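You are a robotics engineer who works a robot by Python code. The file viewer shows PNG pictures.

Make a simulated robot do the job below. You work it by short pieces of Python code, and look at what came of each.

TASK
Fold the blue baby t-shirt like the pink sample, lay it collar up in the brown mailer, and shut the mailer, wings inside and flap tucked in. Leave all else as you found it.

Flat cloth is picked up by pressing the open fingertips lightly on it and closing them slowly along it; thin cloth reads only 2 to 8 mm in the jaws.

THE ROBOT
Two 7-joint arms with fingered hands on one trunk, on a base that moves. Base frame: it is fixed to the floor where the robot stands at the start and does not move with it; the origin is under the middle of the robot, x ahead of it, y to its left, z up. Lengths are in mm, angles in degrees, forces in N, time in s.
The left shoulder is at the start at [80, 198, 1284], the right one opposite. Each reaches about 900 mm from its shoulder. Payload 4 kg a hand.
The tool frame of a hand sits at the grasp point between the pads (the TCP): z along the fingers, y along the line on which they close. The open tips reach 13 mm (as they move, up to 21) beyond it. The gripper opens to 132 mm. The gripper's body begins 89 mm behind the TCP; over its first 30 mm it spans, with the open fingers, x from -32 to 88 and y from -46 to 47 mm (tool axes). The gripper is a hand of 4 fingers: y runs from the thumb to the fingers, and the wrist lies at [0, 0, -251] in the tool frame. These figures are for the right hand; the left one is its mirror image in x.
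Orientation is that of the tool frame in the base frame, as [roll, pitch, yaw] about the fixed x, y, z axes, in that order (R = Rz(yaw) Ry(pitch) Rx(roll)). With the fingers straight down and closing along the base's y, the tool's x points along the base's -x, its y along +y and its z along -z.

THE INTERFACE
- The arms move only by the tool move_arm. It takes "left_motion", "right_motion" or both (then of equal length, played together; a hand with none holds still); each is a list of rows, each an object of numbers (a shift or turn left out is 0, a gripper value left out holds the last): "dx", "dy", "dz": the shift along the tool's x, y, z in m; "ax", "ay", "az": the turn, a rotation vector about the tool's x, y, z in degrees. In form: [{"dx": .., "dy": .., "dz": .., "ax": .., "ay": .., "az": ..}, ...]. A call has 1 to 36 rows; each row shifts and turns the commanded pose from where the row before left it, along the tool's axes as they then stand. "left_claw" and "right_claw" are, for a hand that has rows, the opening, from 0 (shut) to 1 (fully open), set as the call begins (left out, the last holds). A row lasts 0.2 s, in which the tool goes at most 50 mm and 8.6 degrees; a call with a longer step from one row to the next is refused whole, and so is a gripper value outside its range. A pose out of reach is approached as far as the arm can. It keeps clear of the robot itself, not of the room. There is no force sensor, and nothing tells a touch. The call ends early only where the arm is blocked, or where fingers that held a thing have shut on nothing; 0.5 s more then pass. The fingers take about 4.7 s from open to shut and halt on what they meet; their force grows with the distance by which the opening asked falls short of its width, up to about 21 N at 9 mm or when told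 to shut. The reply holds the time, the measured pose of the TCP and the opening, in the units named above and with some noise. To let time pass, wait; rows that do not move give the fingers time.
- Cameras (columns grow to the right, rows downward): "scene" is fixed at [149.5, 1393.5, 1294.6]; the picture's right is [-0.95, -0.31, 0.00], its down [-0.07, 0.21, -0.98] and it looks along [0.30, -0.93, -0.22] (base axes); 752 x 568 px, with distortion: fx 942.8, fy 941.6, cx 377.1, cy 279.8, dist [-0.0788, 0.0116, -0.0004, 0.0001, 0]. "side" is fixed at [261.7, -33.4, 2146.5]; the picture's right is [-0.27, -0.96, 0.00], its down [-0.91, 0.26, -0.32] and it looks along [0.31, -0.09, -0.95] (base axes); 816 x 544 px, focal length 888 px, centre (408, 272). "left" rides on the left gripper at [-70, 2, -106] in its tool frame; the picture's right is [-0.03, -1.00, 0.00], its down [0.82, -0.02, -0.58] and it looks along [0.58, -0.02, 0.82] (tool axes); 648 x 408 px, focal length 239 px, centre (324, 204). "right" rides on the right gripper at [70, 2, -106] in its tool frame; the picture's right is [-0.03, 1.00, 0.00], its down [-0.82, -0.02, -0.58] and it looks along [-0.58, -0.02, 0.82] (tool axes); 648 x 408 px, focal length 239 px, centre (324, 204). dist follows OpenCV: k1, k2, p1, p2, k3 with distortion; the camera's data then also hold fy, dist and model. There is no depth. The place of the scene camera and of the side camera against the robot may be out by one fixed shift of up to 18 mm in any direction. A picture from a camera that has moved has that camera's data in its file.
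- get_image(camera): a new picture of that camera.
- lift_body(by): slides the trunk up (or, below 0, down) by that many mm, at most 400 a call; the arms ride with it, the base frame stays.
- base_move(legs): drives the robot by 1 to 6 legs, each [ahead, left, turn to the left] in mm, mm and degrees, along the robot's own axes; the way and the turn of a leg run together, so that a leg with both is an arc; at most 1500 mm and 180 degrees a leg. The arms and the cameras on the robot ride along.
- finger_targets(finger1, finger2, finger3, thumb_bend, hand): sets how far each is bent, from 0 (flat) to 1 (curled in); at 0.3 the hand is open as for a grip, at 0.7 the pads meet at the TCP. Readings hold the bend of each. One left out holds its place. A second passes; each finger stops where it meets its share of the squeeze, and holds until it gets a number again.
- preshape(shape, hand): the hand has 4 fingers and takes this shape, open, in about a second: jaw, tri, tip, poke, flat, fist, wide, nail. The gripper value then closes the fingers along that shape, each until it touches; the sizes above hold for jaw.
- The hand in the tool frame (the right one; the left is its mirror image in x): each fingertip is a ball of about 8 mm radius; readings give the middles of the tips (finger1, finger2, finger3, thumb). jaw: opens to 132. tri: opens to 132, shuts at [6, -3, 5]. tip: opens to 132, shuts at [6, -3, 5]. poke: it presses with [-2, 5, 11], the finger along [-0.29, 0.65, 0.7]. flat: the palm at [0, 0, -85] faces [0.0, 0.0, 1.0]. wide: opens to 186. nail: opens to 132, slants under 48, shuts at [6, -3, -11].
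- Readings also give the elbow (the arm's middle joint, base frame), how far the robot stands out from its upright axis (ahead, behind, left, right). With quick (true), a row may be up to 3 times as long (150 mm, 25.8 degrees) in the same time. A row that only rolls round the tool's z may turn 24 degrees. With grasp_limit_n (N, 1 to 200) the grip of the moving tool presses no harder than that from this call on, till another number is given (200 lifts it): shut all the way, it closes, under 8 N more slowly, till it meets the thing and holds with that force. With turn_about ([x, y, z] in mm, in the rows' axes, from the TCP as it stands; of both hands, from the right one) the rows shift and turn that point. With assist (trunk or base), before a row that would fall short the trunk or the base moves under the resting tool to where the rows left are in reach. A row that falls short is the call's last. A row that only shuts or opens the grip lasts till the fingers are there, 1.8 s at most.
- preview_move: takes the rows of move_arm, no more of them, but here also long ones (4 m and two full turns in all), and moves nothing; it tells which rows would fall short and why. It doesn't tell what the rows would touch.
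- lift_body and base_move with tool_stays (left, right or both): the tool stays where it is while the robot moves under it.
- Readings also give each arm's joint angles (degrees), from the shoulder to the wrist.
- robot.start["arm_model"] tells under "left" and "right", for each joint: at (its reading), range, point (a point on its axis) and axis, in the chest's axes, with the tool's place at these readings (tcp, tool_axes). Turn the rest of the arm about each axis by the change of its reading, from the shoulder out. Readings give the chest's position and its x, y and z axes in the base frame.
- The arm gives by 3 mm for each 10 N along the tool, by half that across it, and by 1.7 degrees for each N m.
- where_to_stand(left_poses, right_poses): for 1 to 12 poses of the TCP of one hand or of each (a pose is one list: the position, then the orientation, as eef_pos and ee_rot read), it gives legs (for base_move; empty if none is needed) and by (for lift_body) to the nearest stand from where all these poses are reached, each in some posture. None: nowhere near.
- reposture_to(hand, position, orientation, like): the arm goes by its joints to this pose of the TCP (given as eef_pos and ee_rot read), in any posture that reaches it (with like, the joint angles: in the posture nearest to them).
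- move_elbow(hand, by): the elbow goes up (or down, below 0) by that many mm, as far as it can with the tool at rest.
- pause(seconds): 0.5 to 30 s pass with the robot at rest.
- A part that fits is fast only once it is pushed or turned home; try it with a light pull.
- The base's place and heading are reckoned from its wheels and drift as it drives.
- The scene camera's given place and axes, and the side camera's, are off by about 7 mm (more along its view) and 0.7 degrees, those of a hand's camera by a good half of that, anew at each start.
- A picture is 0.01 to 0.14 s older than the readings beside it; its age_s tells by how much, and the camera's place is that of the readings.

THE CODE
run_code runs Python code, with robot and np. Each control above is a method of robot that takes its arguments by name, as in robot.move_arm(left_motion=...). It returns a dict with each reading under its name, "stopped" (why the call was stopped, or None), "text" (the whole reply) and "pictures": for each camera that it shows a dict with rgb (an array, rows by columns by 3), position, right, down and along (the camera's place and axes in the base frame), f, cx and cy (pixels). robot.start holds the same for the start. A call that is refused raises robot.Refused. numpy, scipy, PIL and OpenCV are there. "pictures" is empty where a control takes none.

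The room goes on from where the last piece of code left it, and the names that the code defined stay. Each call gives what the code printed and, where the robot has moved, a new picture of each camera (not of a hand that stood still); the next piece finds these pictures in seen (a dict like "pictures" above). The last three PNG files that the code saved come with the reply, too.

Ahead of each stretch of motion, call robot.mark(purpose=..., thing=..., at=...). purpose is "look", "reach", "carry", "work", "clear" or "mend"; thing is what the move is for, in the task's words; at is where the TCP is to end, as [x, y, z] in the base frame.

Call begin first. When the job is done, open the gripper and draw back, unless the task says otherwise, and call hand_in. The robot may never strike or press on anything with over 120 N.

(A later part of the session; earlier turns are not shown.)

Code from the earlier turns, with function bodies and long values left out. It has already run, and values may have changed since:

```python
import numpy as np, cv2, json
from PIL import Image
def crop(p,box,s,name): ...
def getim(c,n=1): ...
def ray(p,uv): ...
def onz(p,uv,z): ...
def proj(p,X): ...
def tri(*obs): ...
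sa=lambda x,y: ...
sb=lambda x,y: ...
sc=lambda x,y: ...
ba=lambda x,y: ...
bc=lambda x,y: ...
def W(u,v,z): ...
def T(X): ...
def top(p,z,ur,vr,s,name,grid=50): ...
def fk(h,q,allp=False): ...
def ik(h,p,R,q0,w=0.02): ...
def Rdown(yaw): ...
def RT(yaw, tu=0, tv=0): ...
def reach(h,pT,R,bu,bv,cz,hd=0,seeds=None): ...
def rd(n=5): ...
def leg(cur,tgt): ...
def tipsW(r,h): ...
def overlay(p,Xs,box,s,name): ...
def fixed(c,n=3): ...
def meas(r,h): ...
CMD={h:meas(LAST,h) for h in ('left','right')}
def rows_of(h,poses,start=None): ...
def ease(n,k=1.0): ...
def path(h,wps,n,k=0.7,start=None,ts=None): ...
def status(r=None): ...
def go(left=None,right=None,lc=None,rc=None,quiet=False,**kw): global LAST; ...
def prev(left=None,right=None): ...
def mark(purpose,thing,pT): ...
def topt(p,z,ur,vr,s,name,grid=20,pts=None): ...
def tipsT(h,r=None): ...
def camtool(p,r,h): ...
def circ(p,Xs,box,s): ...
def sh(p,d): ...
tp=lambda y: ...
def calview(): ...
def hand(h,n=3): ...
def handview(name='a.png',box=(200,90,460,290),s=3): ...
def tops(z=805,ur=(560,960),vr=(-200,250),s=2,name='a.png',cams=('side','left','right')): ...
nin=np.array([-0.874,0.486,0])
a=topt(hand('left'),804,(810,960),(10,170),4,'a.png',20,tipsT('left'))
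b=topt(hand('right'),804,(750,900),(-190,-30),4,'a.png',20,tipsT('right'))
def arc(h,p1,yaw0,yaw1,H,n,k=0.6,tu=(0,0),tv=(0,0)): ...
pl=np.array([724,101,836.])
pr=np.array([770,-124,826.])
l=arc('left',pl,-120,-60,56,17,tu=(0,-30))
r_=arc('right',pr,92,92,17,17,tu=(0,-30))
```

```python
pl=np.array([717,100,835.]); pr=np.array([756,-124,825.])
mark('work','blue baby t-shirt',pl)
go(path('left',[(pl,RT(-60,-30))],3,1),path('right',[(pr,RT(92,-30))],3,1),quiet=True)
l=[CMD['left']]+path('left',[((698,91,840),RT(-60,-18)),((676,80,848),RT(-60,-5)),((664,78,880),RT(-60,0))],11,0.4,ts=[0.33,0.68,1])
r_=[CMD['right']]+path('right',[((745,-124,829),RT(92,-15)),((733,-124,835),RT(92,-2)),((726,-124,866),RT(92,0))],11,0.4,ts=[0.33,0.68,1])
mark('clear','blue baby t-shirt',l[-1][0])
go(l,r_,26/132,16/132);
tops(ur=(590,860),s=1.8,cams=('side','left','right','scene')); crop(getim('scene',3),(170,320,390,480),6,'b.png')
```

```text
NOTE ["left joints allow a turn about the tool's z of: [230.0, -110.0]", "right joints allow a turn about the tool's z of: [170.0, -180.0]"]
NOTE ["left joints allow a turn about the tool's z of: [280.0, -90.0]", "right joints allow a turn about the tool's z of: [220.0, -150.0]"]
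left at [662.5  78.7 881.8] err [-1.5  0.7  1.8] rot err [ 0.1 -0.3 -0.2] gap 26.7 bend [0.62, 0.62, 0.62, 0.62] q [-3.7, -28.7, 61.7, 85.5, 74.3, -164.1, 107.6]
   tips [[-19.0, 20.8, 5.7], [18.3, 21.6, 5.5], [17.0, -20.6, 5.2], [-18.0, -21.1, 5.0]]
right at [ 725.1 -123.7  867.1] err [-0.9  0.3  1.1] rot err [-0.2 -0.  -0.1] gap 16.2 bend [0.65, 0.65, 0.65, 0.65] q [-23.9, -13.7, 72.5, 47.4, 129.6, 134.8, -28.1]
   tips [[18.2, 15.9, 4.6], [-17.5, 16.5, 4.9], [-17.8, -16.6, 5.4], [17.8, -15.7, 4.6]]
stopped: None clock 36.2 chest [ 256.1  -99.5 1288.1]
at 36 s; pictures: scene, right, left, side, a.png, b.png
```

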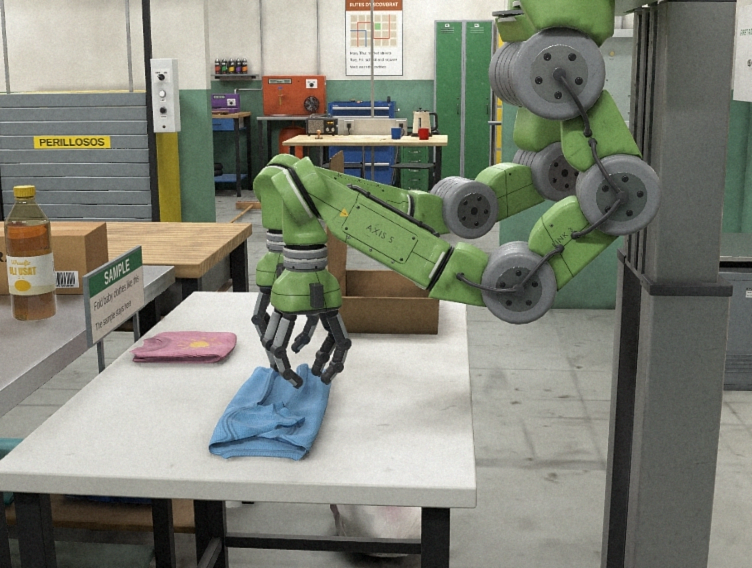

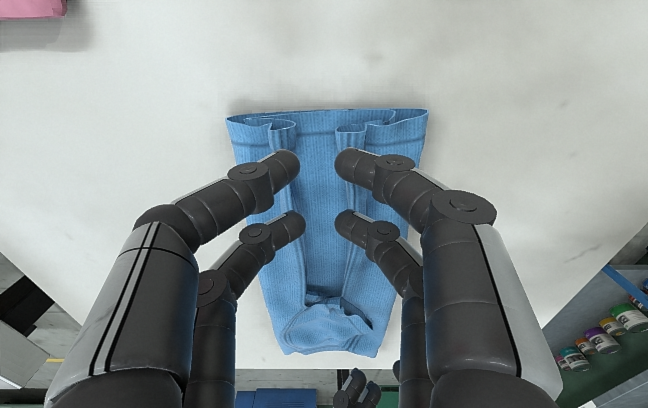

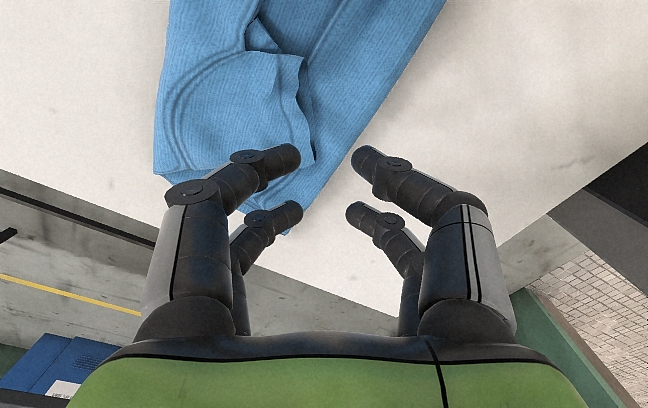

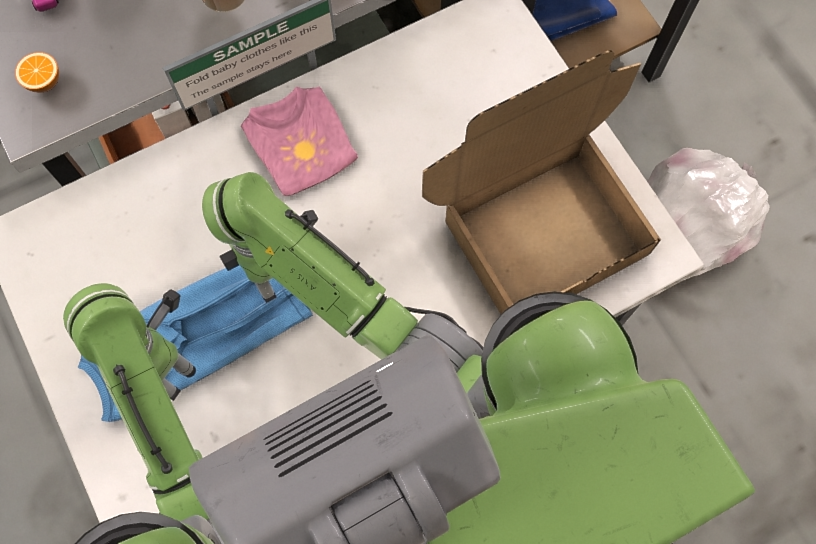

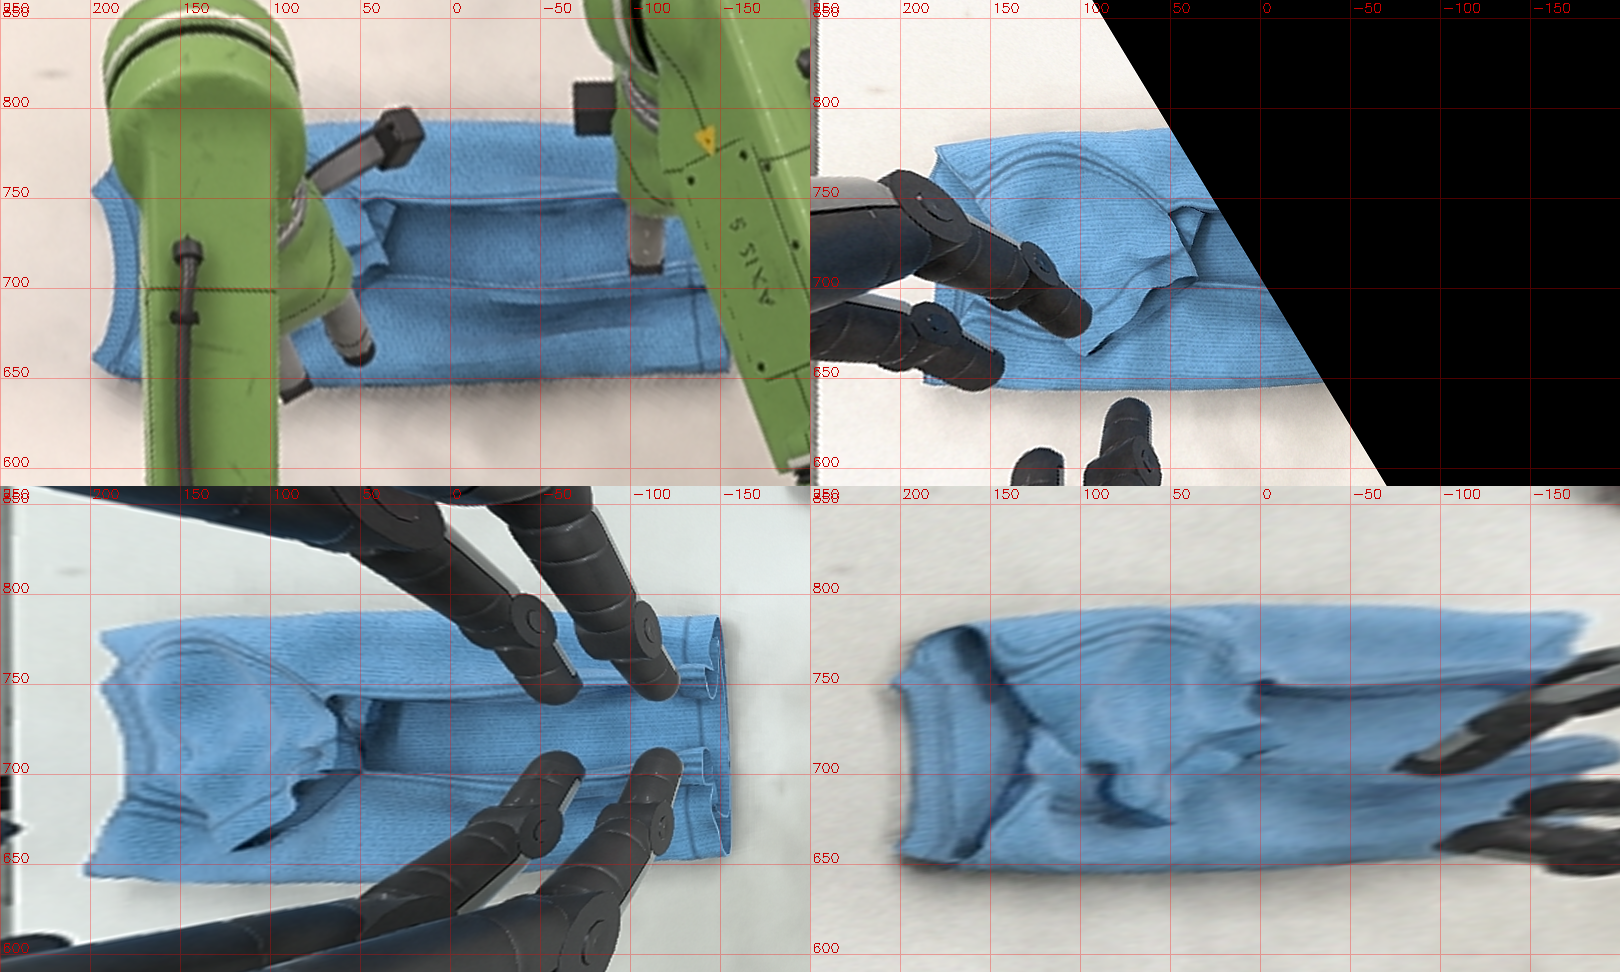

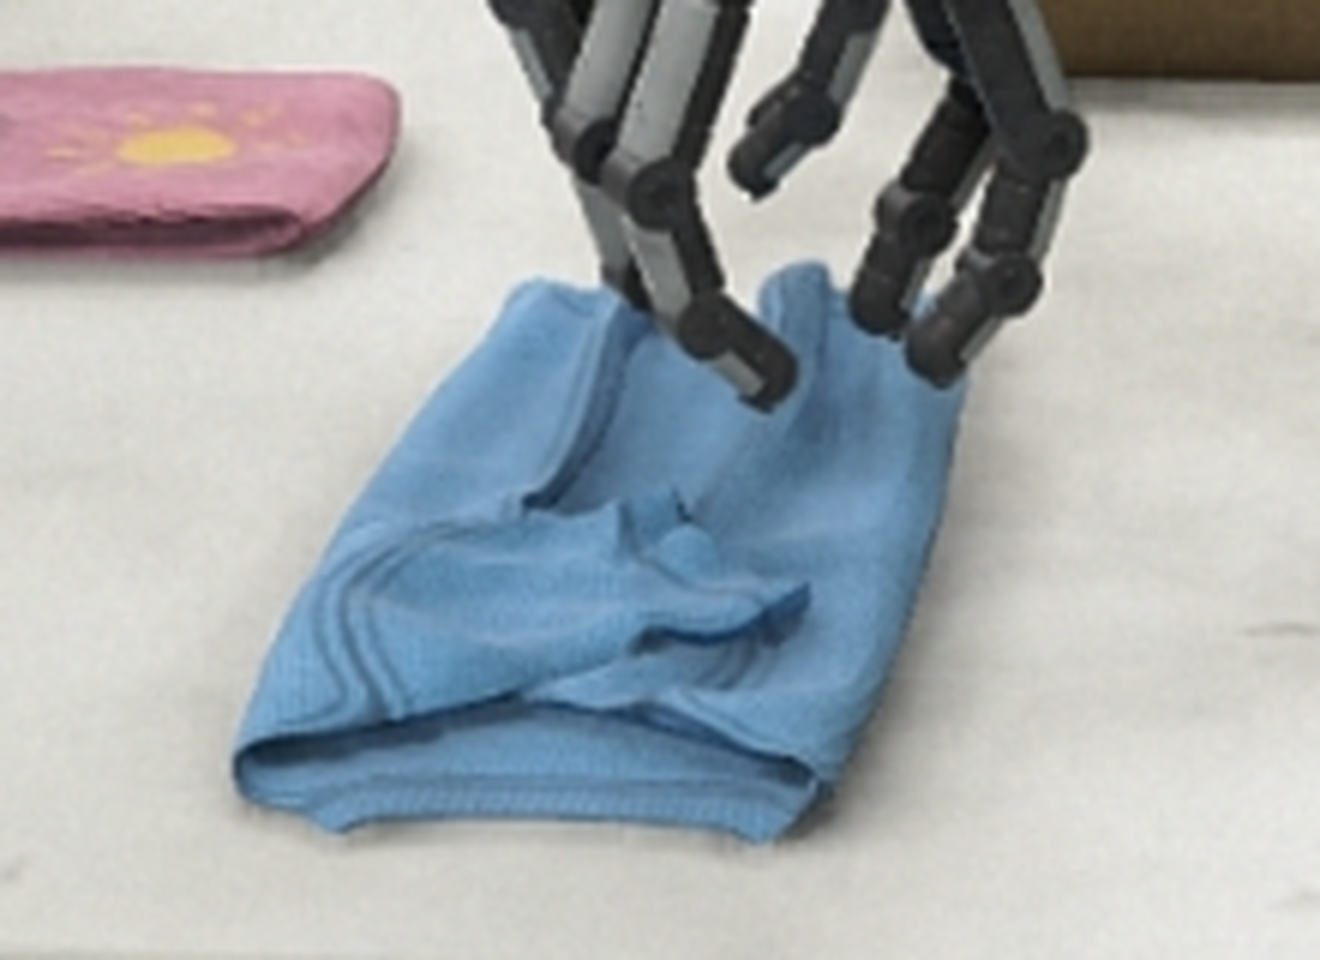

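```python
pl=np.array([712,160,846.])
l=path('left',[((690,125,878),RT(-130)),(pl,RT(-180))],22,0.5)
r1=path('right',[((728,-123,842),RT(92)),((728,-123,817.5),RT(92))],7,0.8)
r2=path('right',[((720,-128,852),RT(88)),((620,-215,880),RT(45)),((540,-285,868),RT(5))],14,0.4,start=r1[-1],ts=[0.18,0.6,1])
r_=r1+[r1[-1]]+r2
print(max(abs(x['az']) for x in rows_of('left',l)),max(abs(x['az']) for x in rows_of('right',r_)))
prev(l,r_)
```

```text
7.091489078351867 8.745661529918102
preview: every row is in reach
left fingertips at the last pose, as now bent (base frame): [[642.0, 295.0, 842.0], [677.0, 304.0, 843.0], [668.0, 345.0, 843.0], [633.0, 336.0, 842.0]]
right fingertips at the last pose, as now bent (base frame): [[568.0, -144.0, 864.0], [602.0, -132.0, 864.0], [612.0, -163.0, 864.0], [578.0, -174.0, 864.0]]
at 36 s; pictures: scene, side
```

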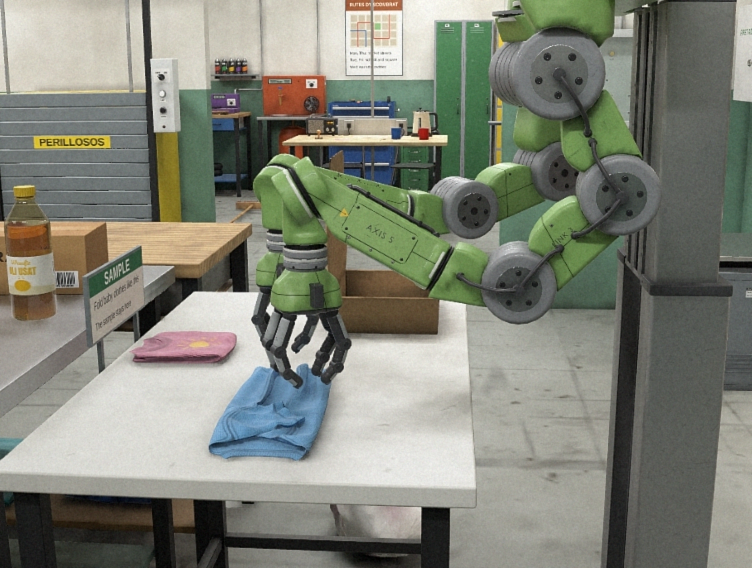

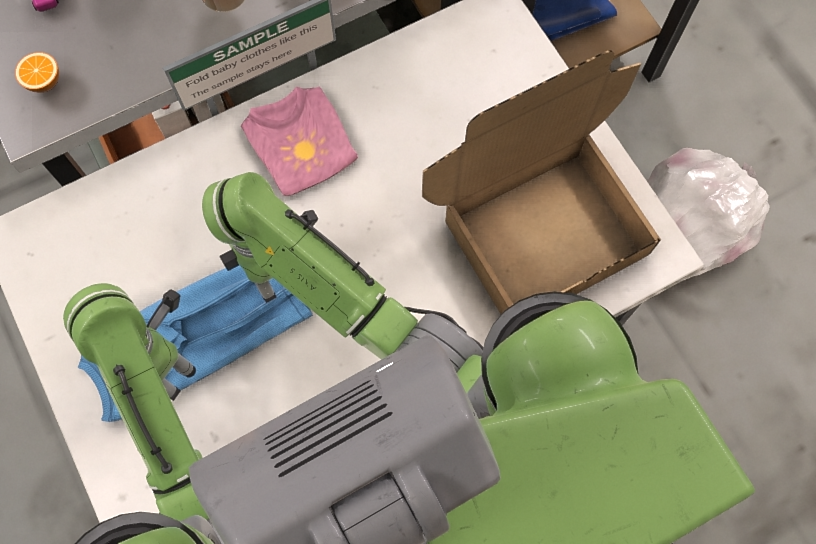

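```python
r2=path('right',[((727,-124,848),RT(90)),((630,-205,880),RT(52)),((540,-285,868),RT(15))],14,0.35,start=r1[-1],ts=[0.2,0.6,1])
r_=r1+[r1[-1]]+r2
def chk(h,ps):
    rs=rows_of(h,ps); print(h,len(rs),'max step',round(max(1000*np.hypot(np.hypot(x['dx'],x['dy']),x['dz']) for x in rs),1),'max turn',round(max(np.hypot(np.hypot(x['ax'],x['ay']),x['az']) for x in rs),1))
chk('right',r_)
mark('work','blue baby t-shirt',pl)
go(l,r_,38/132,32/132);
a=topt(hand('left'),806,(630,800),(60,230),4,'a.png',20,tipsT('left'))
crop(getim('scene',3),(170,320,390,480),6,'b.png')
```

```text
right 22 max step 35.1 max turn 7.9
NOTE ["left joints allow a turn about the tool's z of: [140.0, -230.0]", "right joints allow a turn about the tool's z of: [160.0, -190.0]"]
left at [710.7 160.3 848.1] err [-1.3  0.3  2.1] rot err [-0. -0.  0.] gap 38.3 bend [0.58, 0.59, 0.59, 0.58] q [9.2, -5.8, 34.8, 89.4, 75.3, -165.0, -24.1]
   tips [[-18.1, 26.8, 4.8], [18.3, 26.6, 4.5], [19.2, -27.7, 5.4], [-18.0, -27.6, 5.1]]
right at [ 539.  -285.   869.4] err [-1.  -0.   1.4] rot err [-0.1 -0.2 -0. ] gap 32.0 bend [0.61, 0.61, 0.61, 0.6] q [-3.3, -62.3, 68.6, 105.4, 122.1, 145.0, 20.7]
   tips [[18.4, 23.0, 5.0], [-17.5, 24.1, 5.3], [-18.2, -24.3, 5.3], [17.2, -24.6, 5.2]]
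stopped: None clock 41.2 chest [ 255.3  -99.8 1283.1]
at 41 s; pictures: scene, right, left, side, a.png, b.png
```

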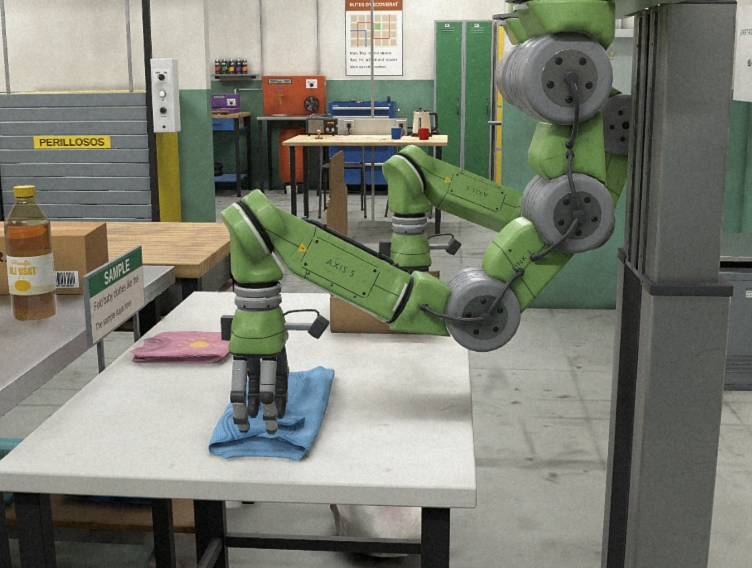

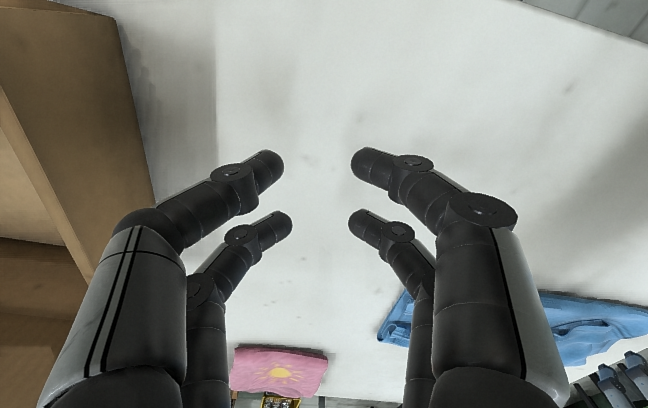

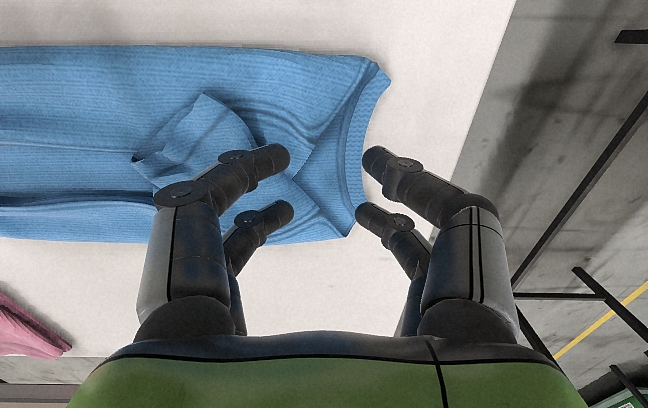

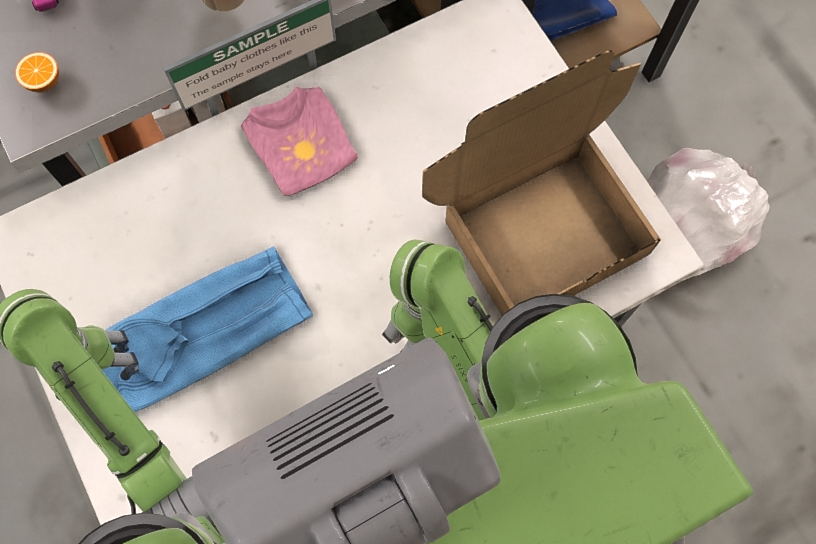

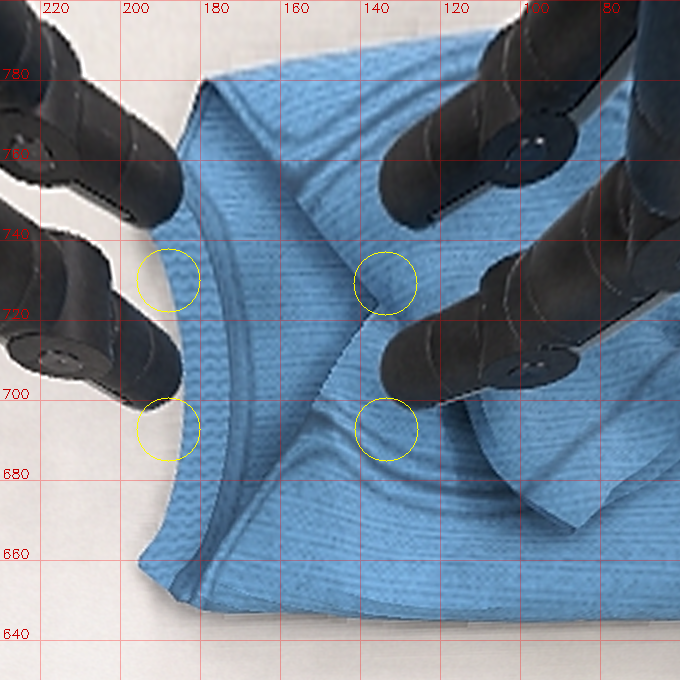

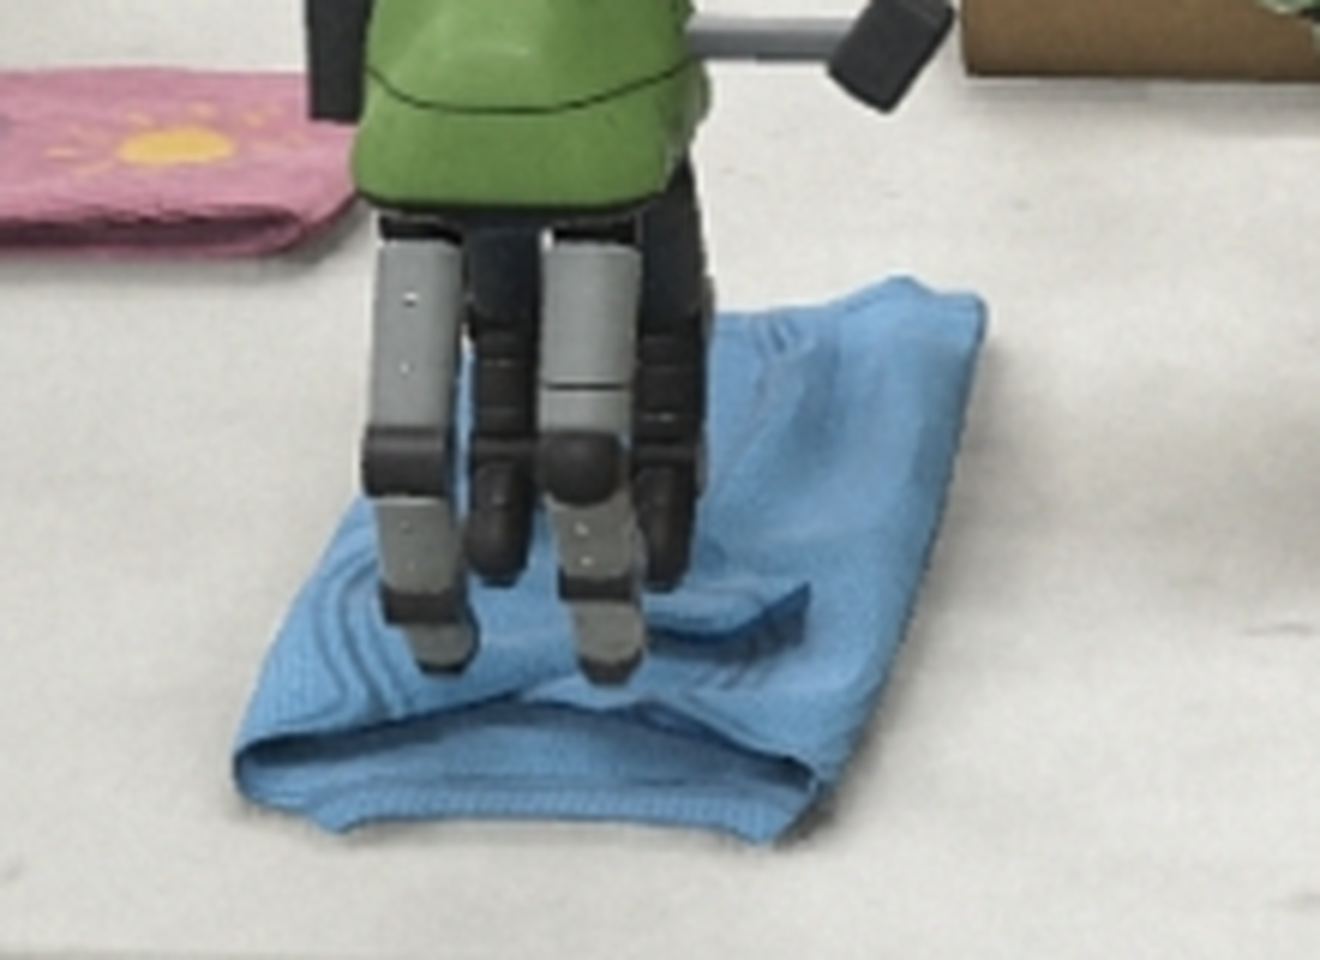

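```python
pl=np.array([720,153.5,813.6])
mark('reach','blue baby t-shirt',pl)
go(path('left',[(pl+[0,0,14],RT(-180,0,2)),(pl,RT(-180,0,3))],4,0.9),None,44/132);
handview('b.png',box=(170,40,470,290),s=2)
pl=pl+[0,-18,0.5]
mark('work','blue baby t-shirt',pl)
l=path('left',[(pl,RT(-180,0,2))],8,0)
go(l+[l[-1]]*2,None,0);
crop(getim('left',3),(170,40,470,290),4,'a.png'); crop(getim('scene',3),(170,320,390,480),6,'c.png')
```

```text
NOTE ["left joints allow a turn about the tool's z of: [140.0, -230.0]"]
left at [718.7 153.5 817.1] err [-1.3 -0.   3.5] rot err [ 0.1 -0.4  0. ] gap 44.2 bend [0.57, 0.57, 0.57, 0.57] q [9.9, -2.0, 26.1, 89.8, 65.9, -151.0, -36.2]
   tips [[-17.7, 30.4, 5.1], [18.3, 30.5, 5.5], [17.8, -30.5, 4.5], [-17.5, -30.3, 4.2]]
right at [ 538.3 -285.3  868.9] err [-1.7 -0.3  0.9] rot err [ 0.  -0.1 -0. ] gap 32.0 bend [0.61, 0.61, 0.61, 0.6] q [-3.2, -62.1, 68.4, 105.2, 122.3, 144.9, 20.7]
   tips [[18.4, 23.0, 5.0], [-17.5, 24.1, 5.3], [-18.2, -24.3, 5.3], [17.2, -24.6, 5.2]]
stopped: None clock 42.5 chest [ 254.5 -100.  1283.9]
NOTE ["left joints allow a turn about the tool's z of: [150.0, -220.0]"]
left at [718.9 135.4 818.7] err [-1.1 -0.1  4.6] rot err [-0.3 -0.4 -0.1] gap 0.0 bend [0.68, 0.68, 0.7, 0.7] q [6.8, -3.0, 27.3, 89.9, 65.4, -151.2, -33.3]
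   tips [[-18.9, 11.7, 6.3], [18.3, 11.2, 5.9], [17.5, -6.8, 6.6], [-18.9, -4.6, 6.5]]
right at [ 538.4 -285.3  868.9] err [-1.6 -0.3  0.9] rot err [ 0.  -0.1 -0. ] gap 32.0 bend [0.61, 0.61, 0.61, 0.6] q [-3.2, -62.1, 68.4, 105.2, 122.2, 144.9, 20.7]
   tips [[18.4, 23.0, 5.0], [-17.5, 24.1, 5.3], [-18.2, -24.3, 5.3], [17.2, -24.6, 5.2]]
stopped: None clock 45.0 chest [ 254.7 -100.1 1283.8]
at 46 s; pictures: scene, left, side, b.png, a.png, c.png
```

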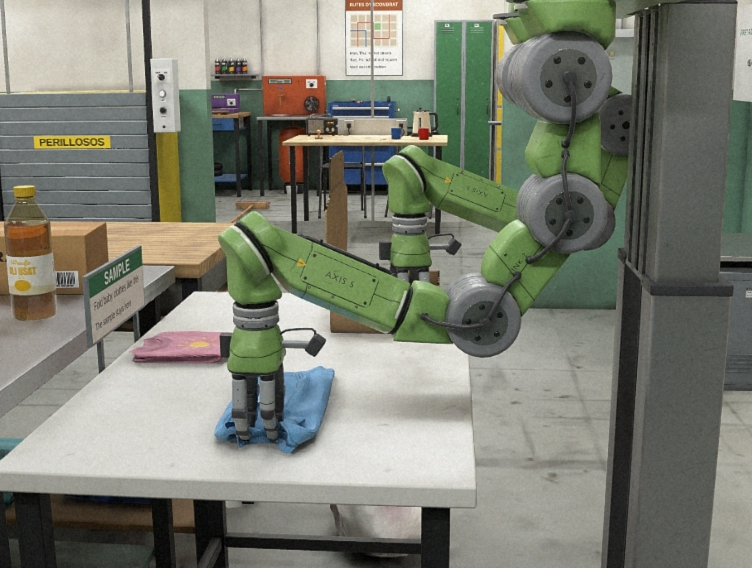

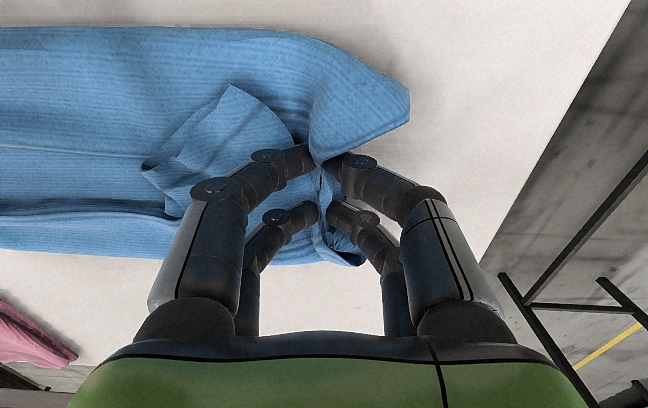

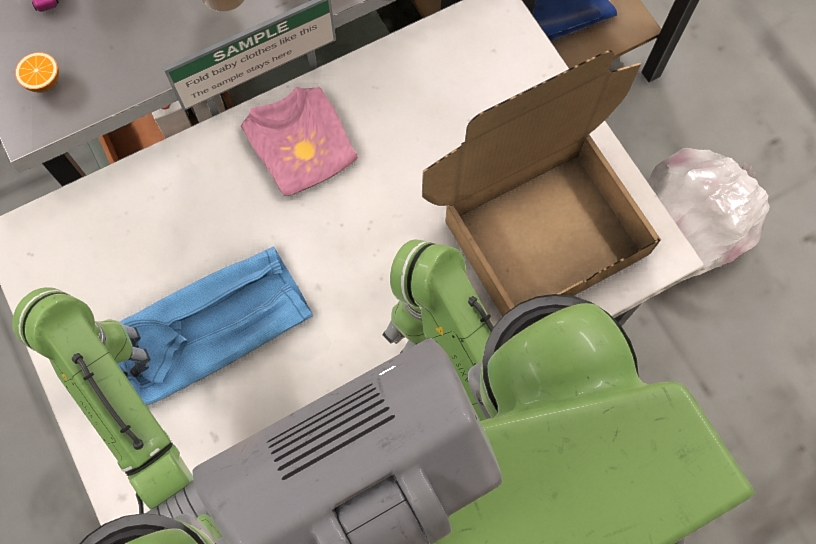

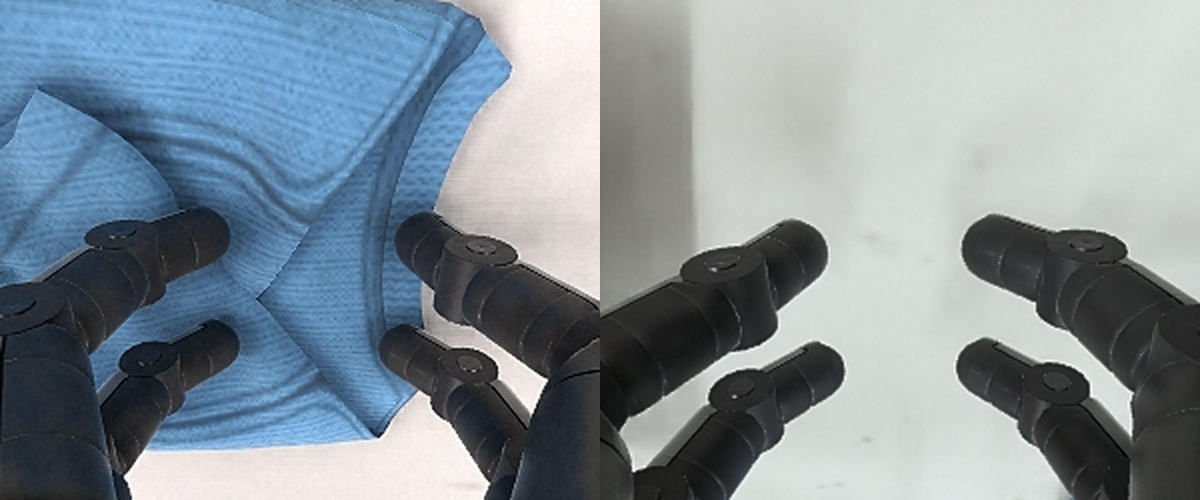

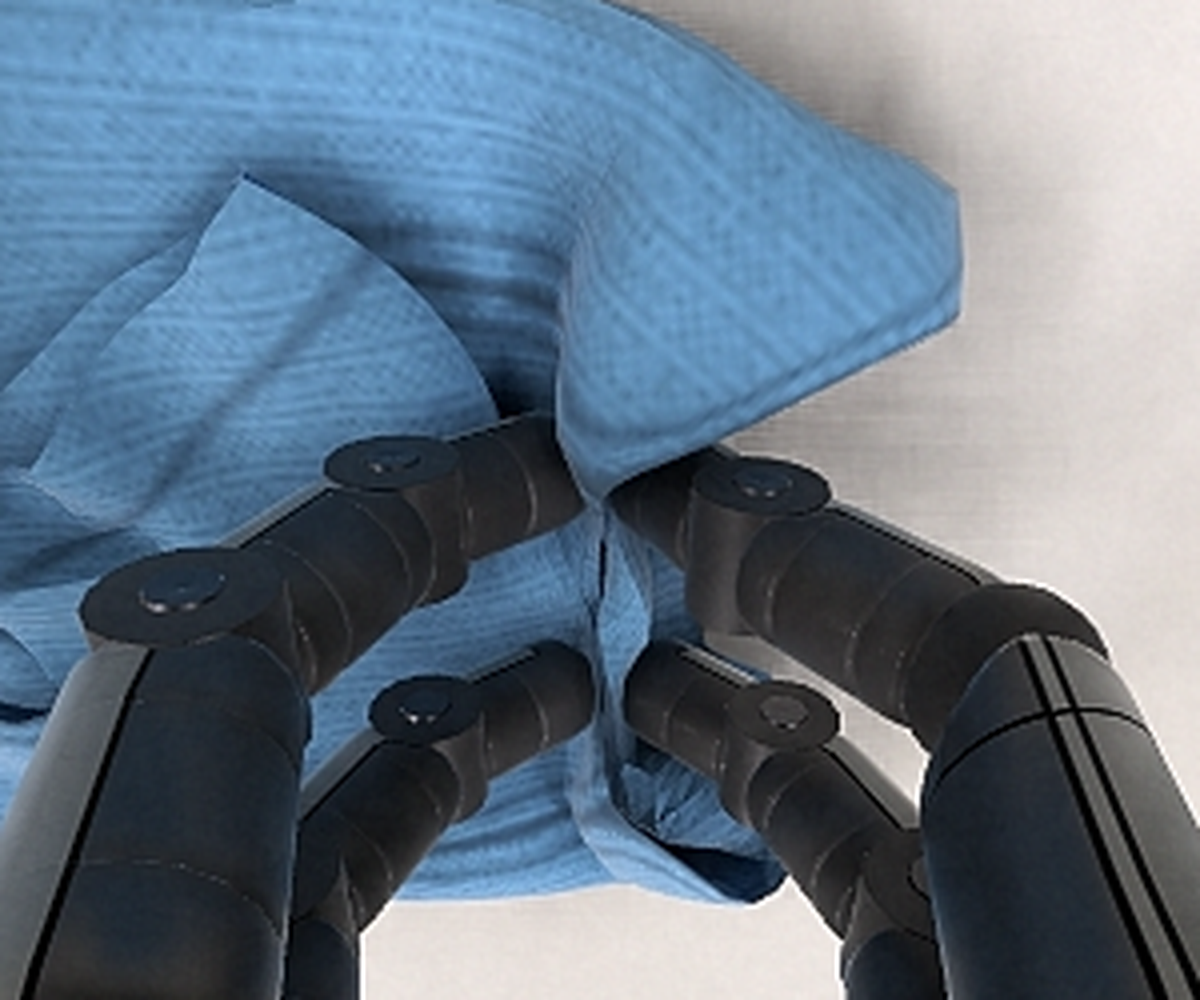

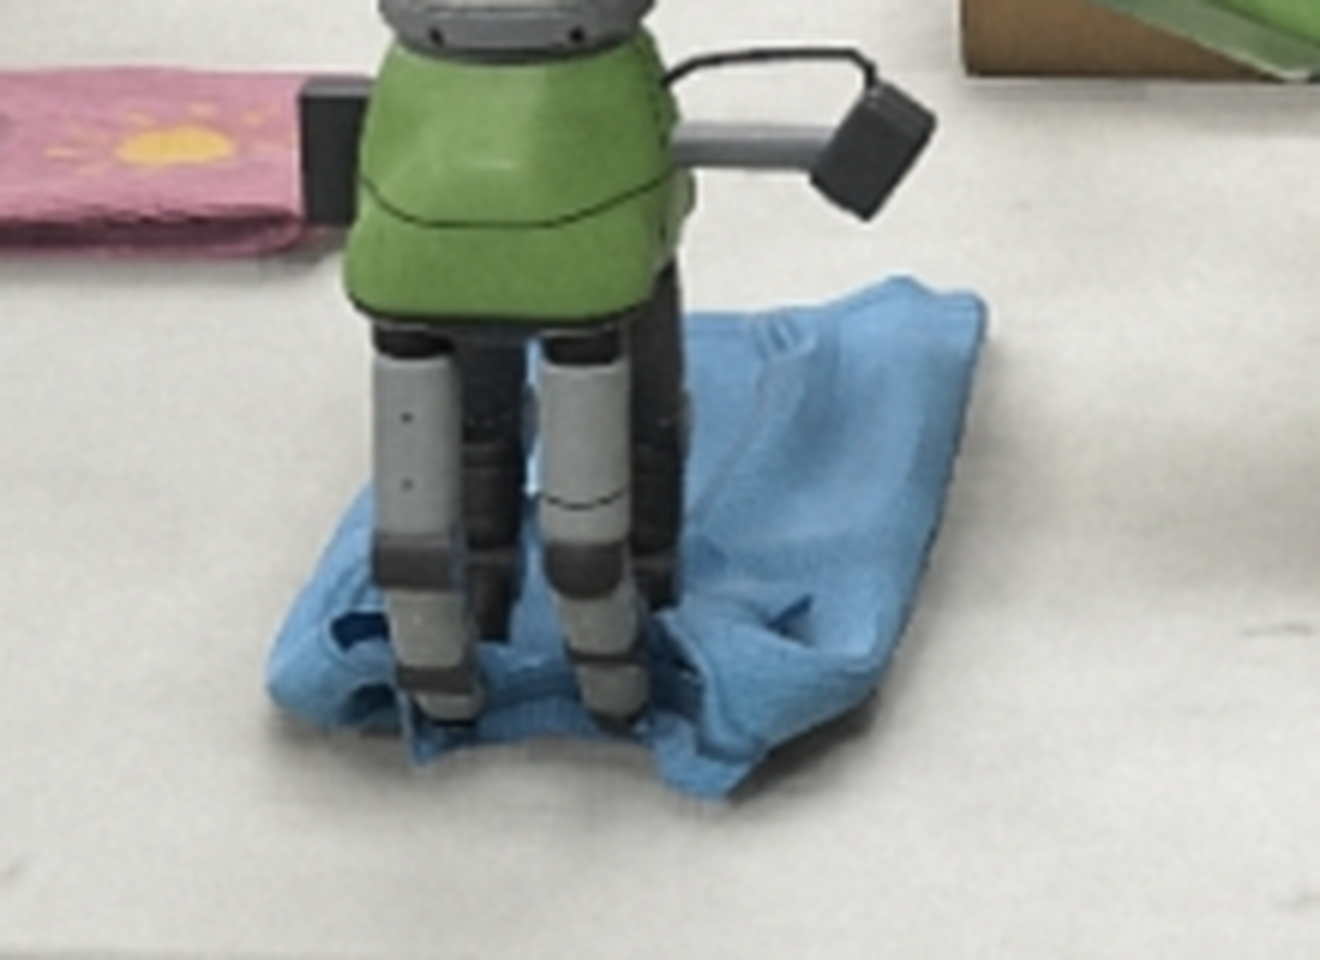

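```python
print(CMD['left'][0])
pl=np.array([724,-88,848.])
l=arc('left',pl,-180,-180,88,20,tv=(2,-38))
chk('left',l); t=prev(l,None)
if 'every row is in reach' in t:
    mark('work','blue baby t-shirt',pl)
    go(l,None);
    tops(z=815,ur=(600,850),vr=(-230,120),s=2.2,cams=('side','left','right','scene')); crop(getim('scene',3),(190,290,410,450),6,'b.png')
```

```text
[720.  135.5 814.1]
left 20 max step 20.2 max turn 3.5
preview: every row is in reach
left fingertips at the last pose, as now bent (base frame): [[707.0, 72.0, 838.0], [742.0, 81.0, 840.0], [739.0, 94.0, 849.0], [704.0, 84.0, 848.0]]
NOTE ["left joints allow a turn about the tool's z of: [180.0, -170.0]"]
left at [722.3 -89.1 850.3] err [-1.7 -1.1  2.3] rot err [-0.2 -0.3 -0. ] gap 0.0 bend [0.68, 0.69, 0.7, 0.7] q [-41.5, 14.9, 48.1, 28.6, 34.3, -153.7, 9.0]
   tips [[-18.3, 11.4, 5.9], [18.2, 10.0, 5.5], [17.5, -6.8, 6.6], [-17.8, -4.2, 6.3]]
right at [ 538.7 -286.1  868.7] err [-1.3 -1.1  0.7] rot err [ 0.  -0.1 -0. ] gap 32.0 bend [0.61, 0.61, 0.61, 0.6] q [-3.2, -62.2, 68.4, 105.2, 122.2, 144.9, 20.7]
   tips [[18.4, 23.0, 5.0], [-17.5, 24.1, 5.3], [-18.2, -24.3, 5.3], [17.2, -24.6, 5.2]]
stopped: None clock 50.0 chest [ 255.5 -101.3 1283.8]
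at 50 s; pictures: scene, left, side, a.png, b.png
```

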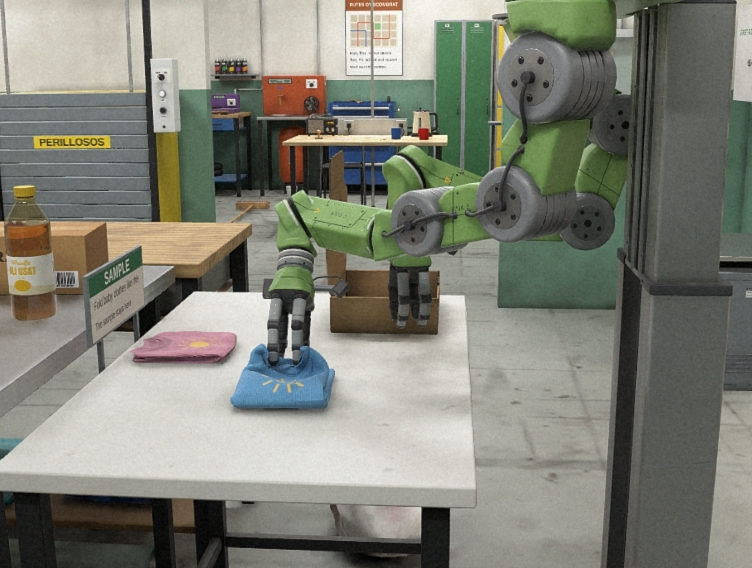

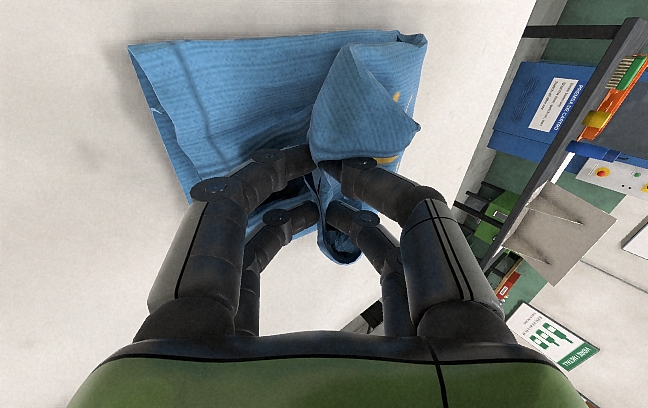

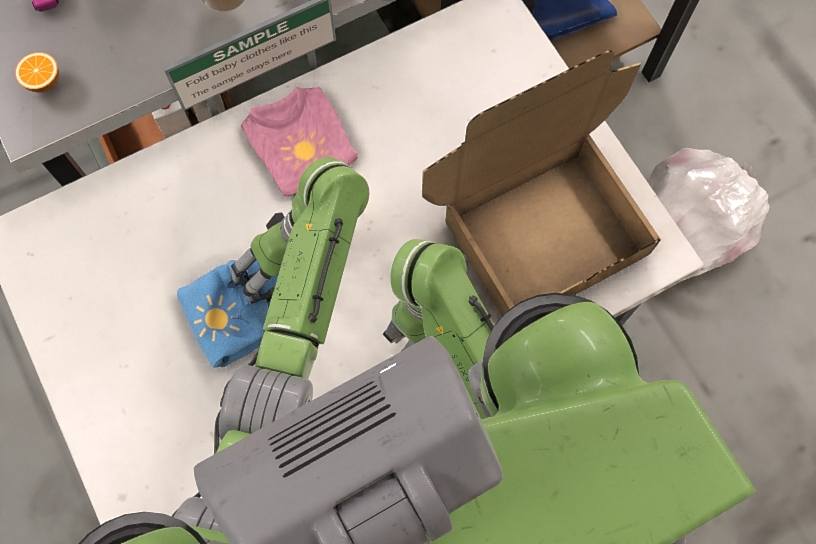

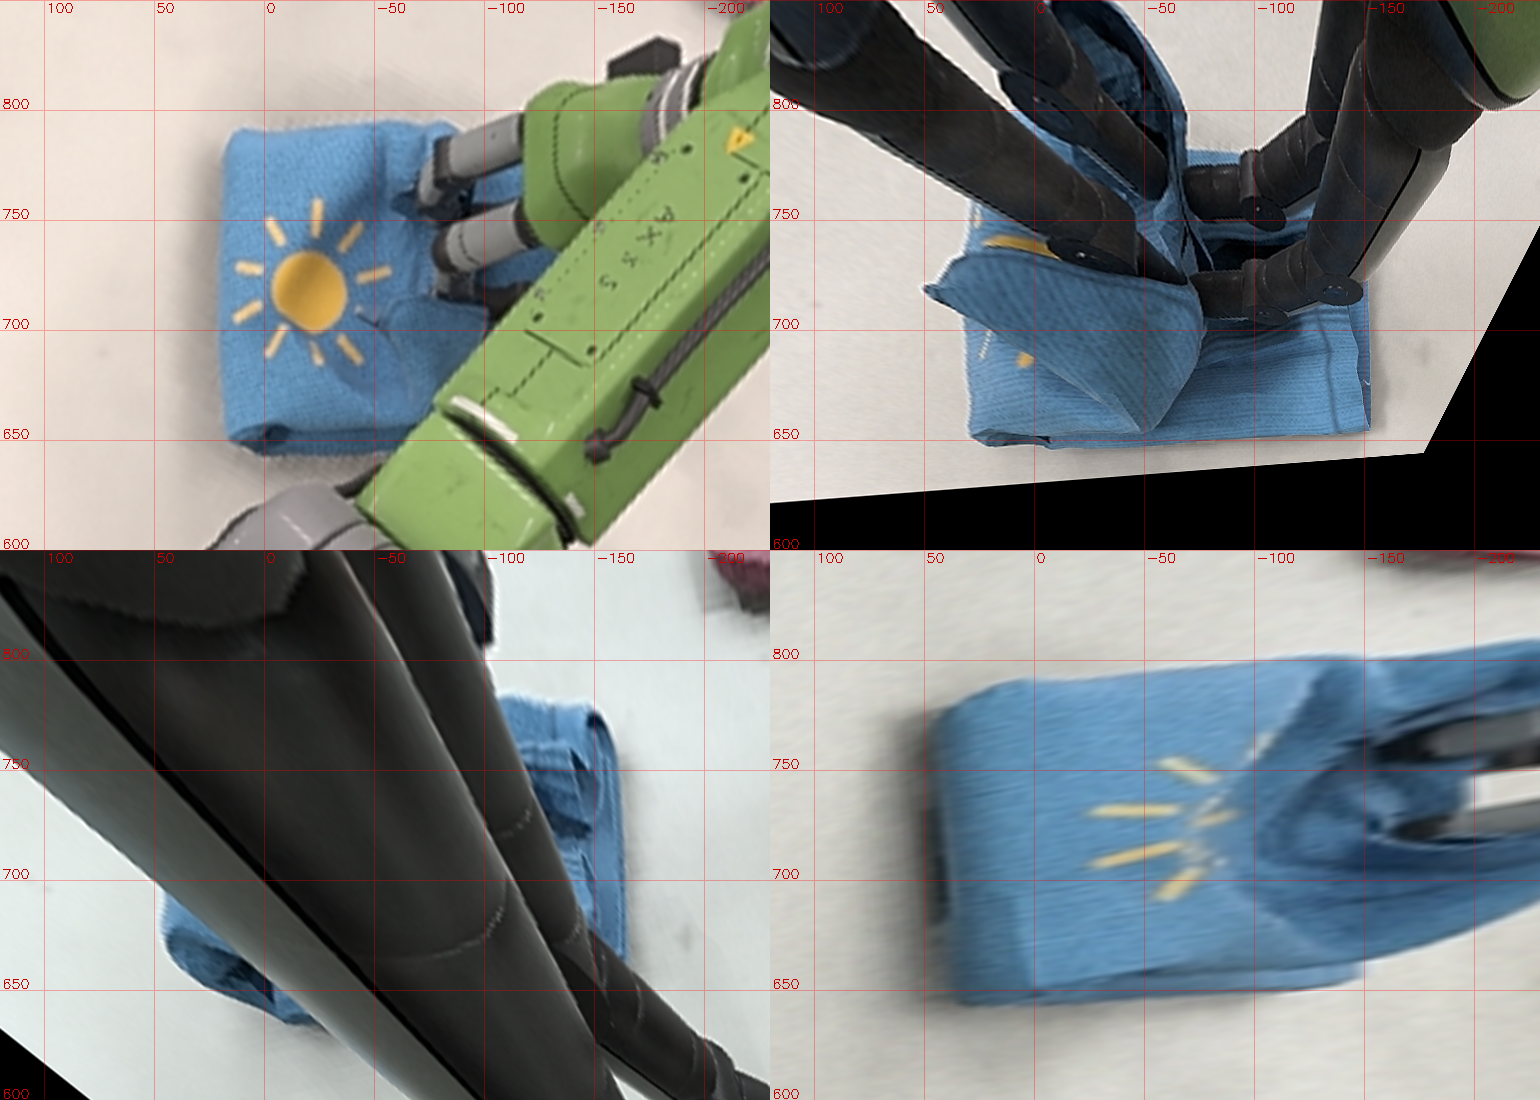

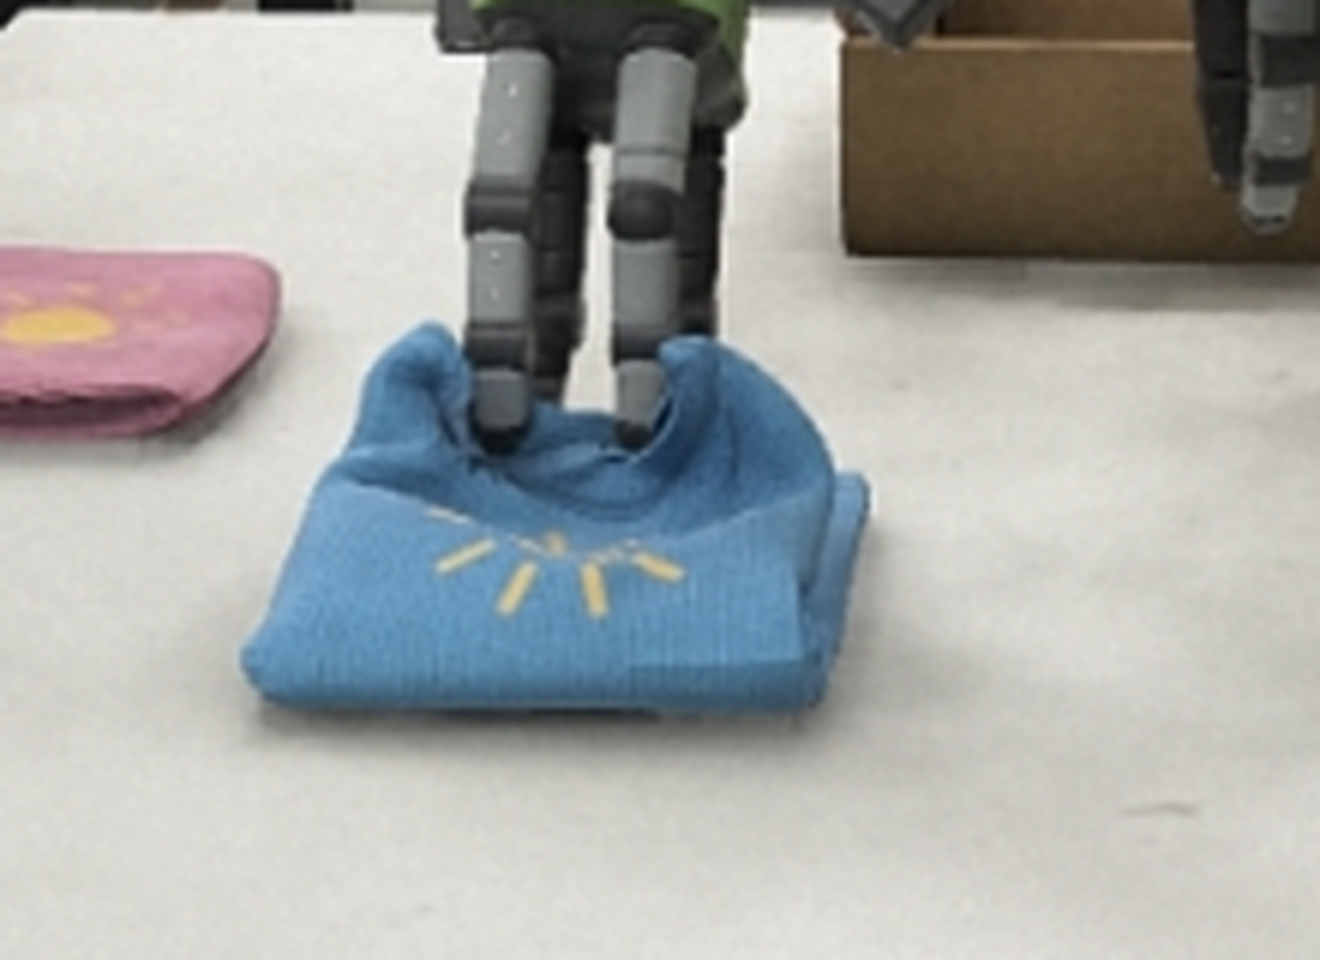

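```python
pl=np.array([723,-98,844.])
mark('work','blue baby t-shirt',pl)
go(path('left',[(pl,RT(-180,0,-38))],2,1),None,quiet=True)
l=[CMD['left']]+path('left',[((723,-122,843),RT(-180,0,-28)),((723,-156,846),RT(-180,0,-14)),((722,-168,880),RT(-180,0,-5))],12,0.4,ts=[0.36,0.72,1])
t=prev(l,None)
mark('clear','blue baby t-shirt',l[-1][0])
go(l,None,30/132);
tops(z=820,ur=(600,850),vr=(-230,120),s=2.2,cams=('side','left','right','scene')); crop(getim('scene',3),(190,290,410,450),6,'b.png')
```

```text
NOTE ["left joints allow a turn about the tool's z of: [190.0, -170.0]"]
preview: every row is in reach
left fingertips at the last pose, as now bent (base frame): [[724.0, -12.0, 875.0], [759.0, -2.0, 876.0], [755.0, 14.0, 876.0], [721.0, 3.0, 876.0]]
NOTE ["left joints allow a turn about the tool's z of: [190.0, -180.0]"]
left at [ 720.6 -167.4  882.1] err [-1.4  0.6  2.1] rot err [ 0.   0.1 -0. ] gap 29.4 bend [0.61, 0.61, 0.61, 0.61] q [-36.8, 3.4, 62.6, 40.0, 49.7, -139.9, -0.8]
   tips [[-18.4, 23.1, 4.6], [17.2, 23.3, 4.6], [17.5, -23.6, 4.4], [-17.8, -22.3, 5.0]]
right at [ 538.8 -285.8  868.7] err [-1.2 -0.8  0.7] rot err [ 0.  -0.1 -0. ] gap 32.0 bend [0.61, 0.61, 0.61, 0.6] q [-3.2, -61.6, 67.6, 105.2, 122.7, 144.3, 21.2]
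   tips [[18.4, 23.0, 5.0], [-17.5, 24.1, 5.3], [-18.2, -24.3, 5.3], [17.2, -24.6, 5.2]]
stopped: None clock 55.4 chest [ 255.2 -100.9 1287. ]
at 55 s; pictures: scene, left, side, a.png, b.png
```

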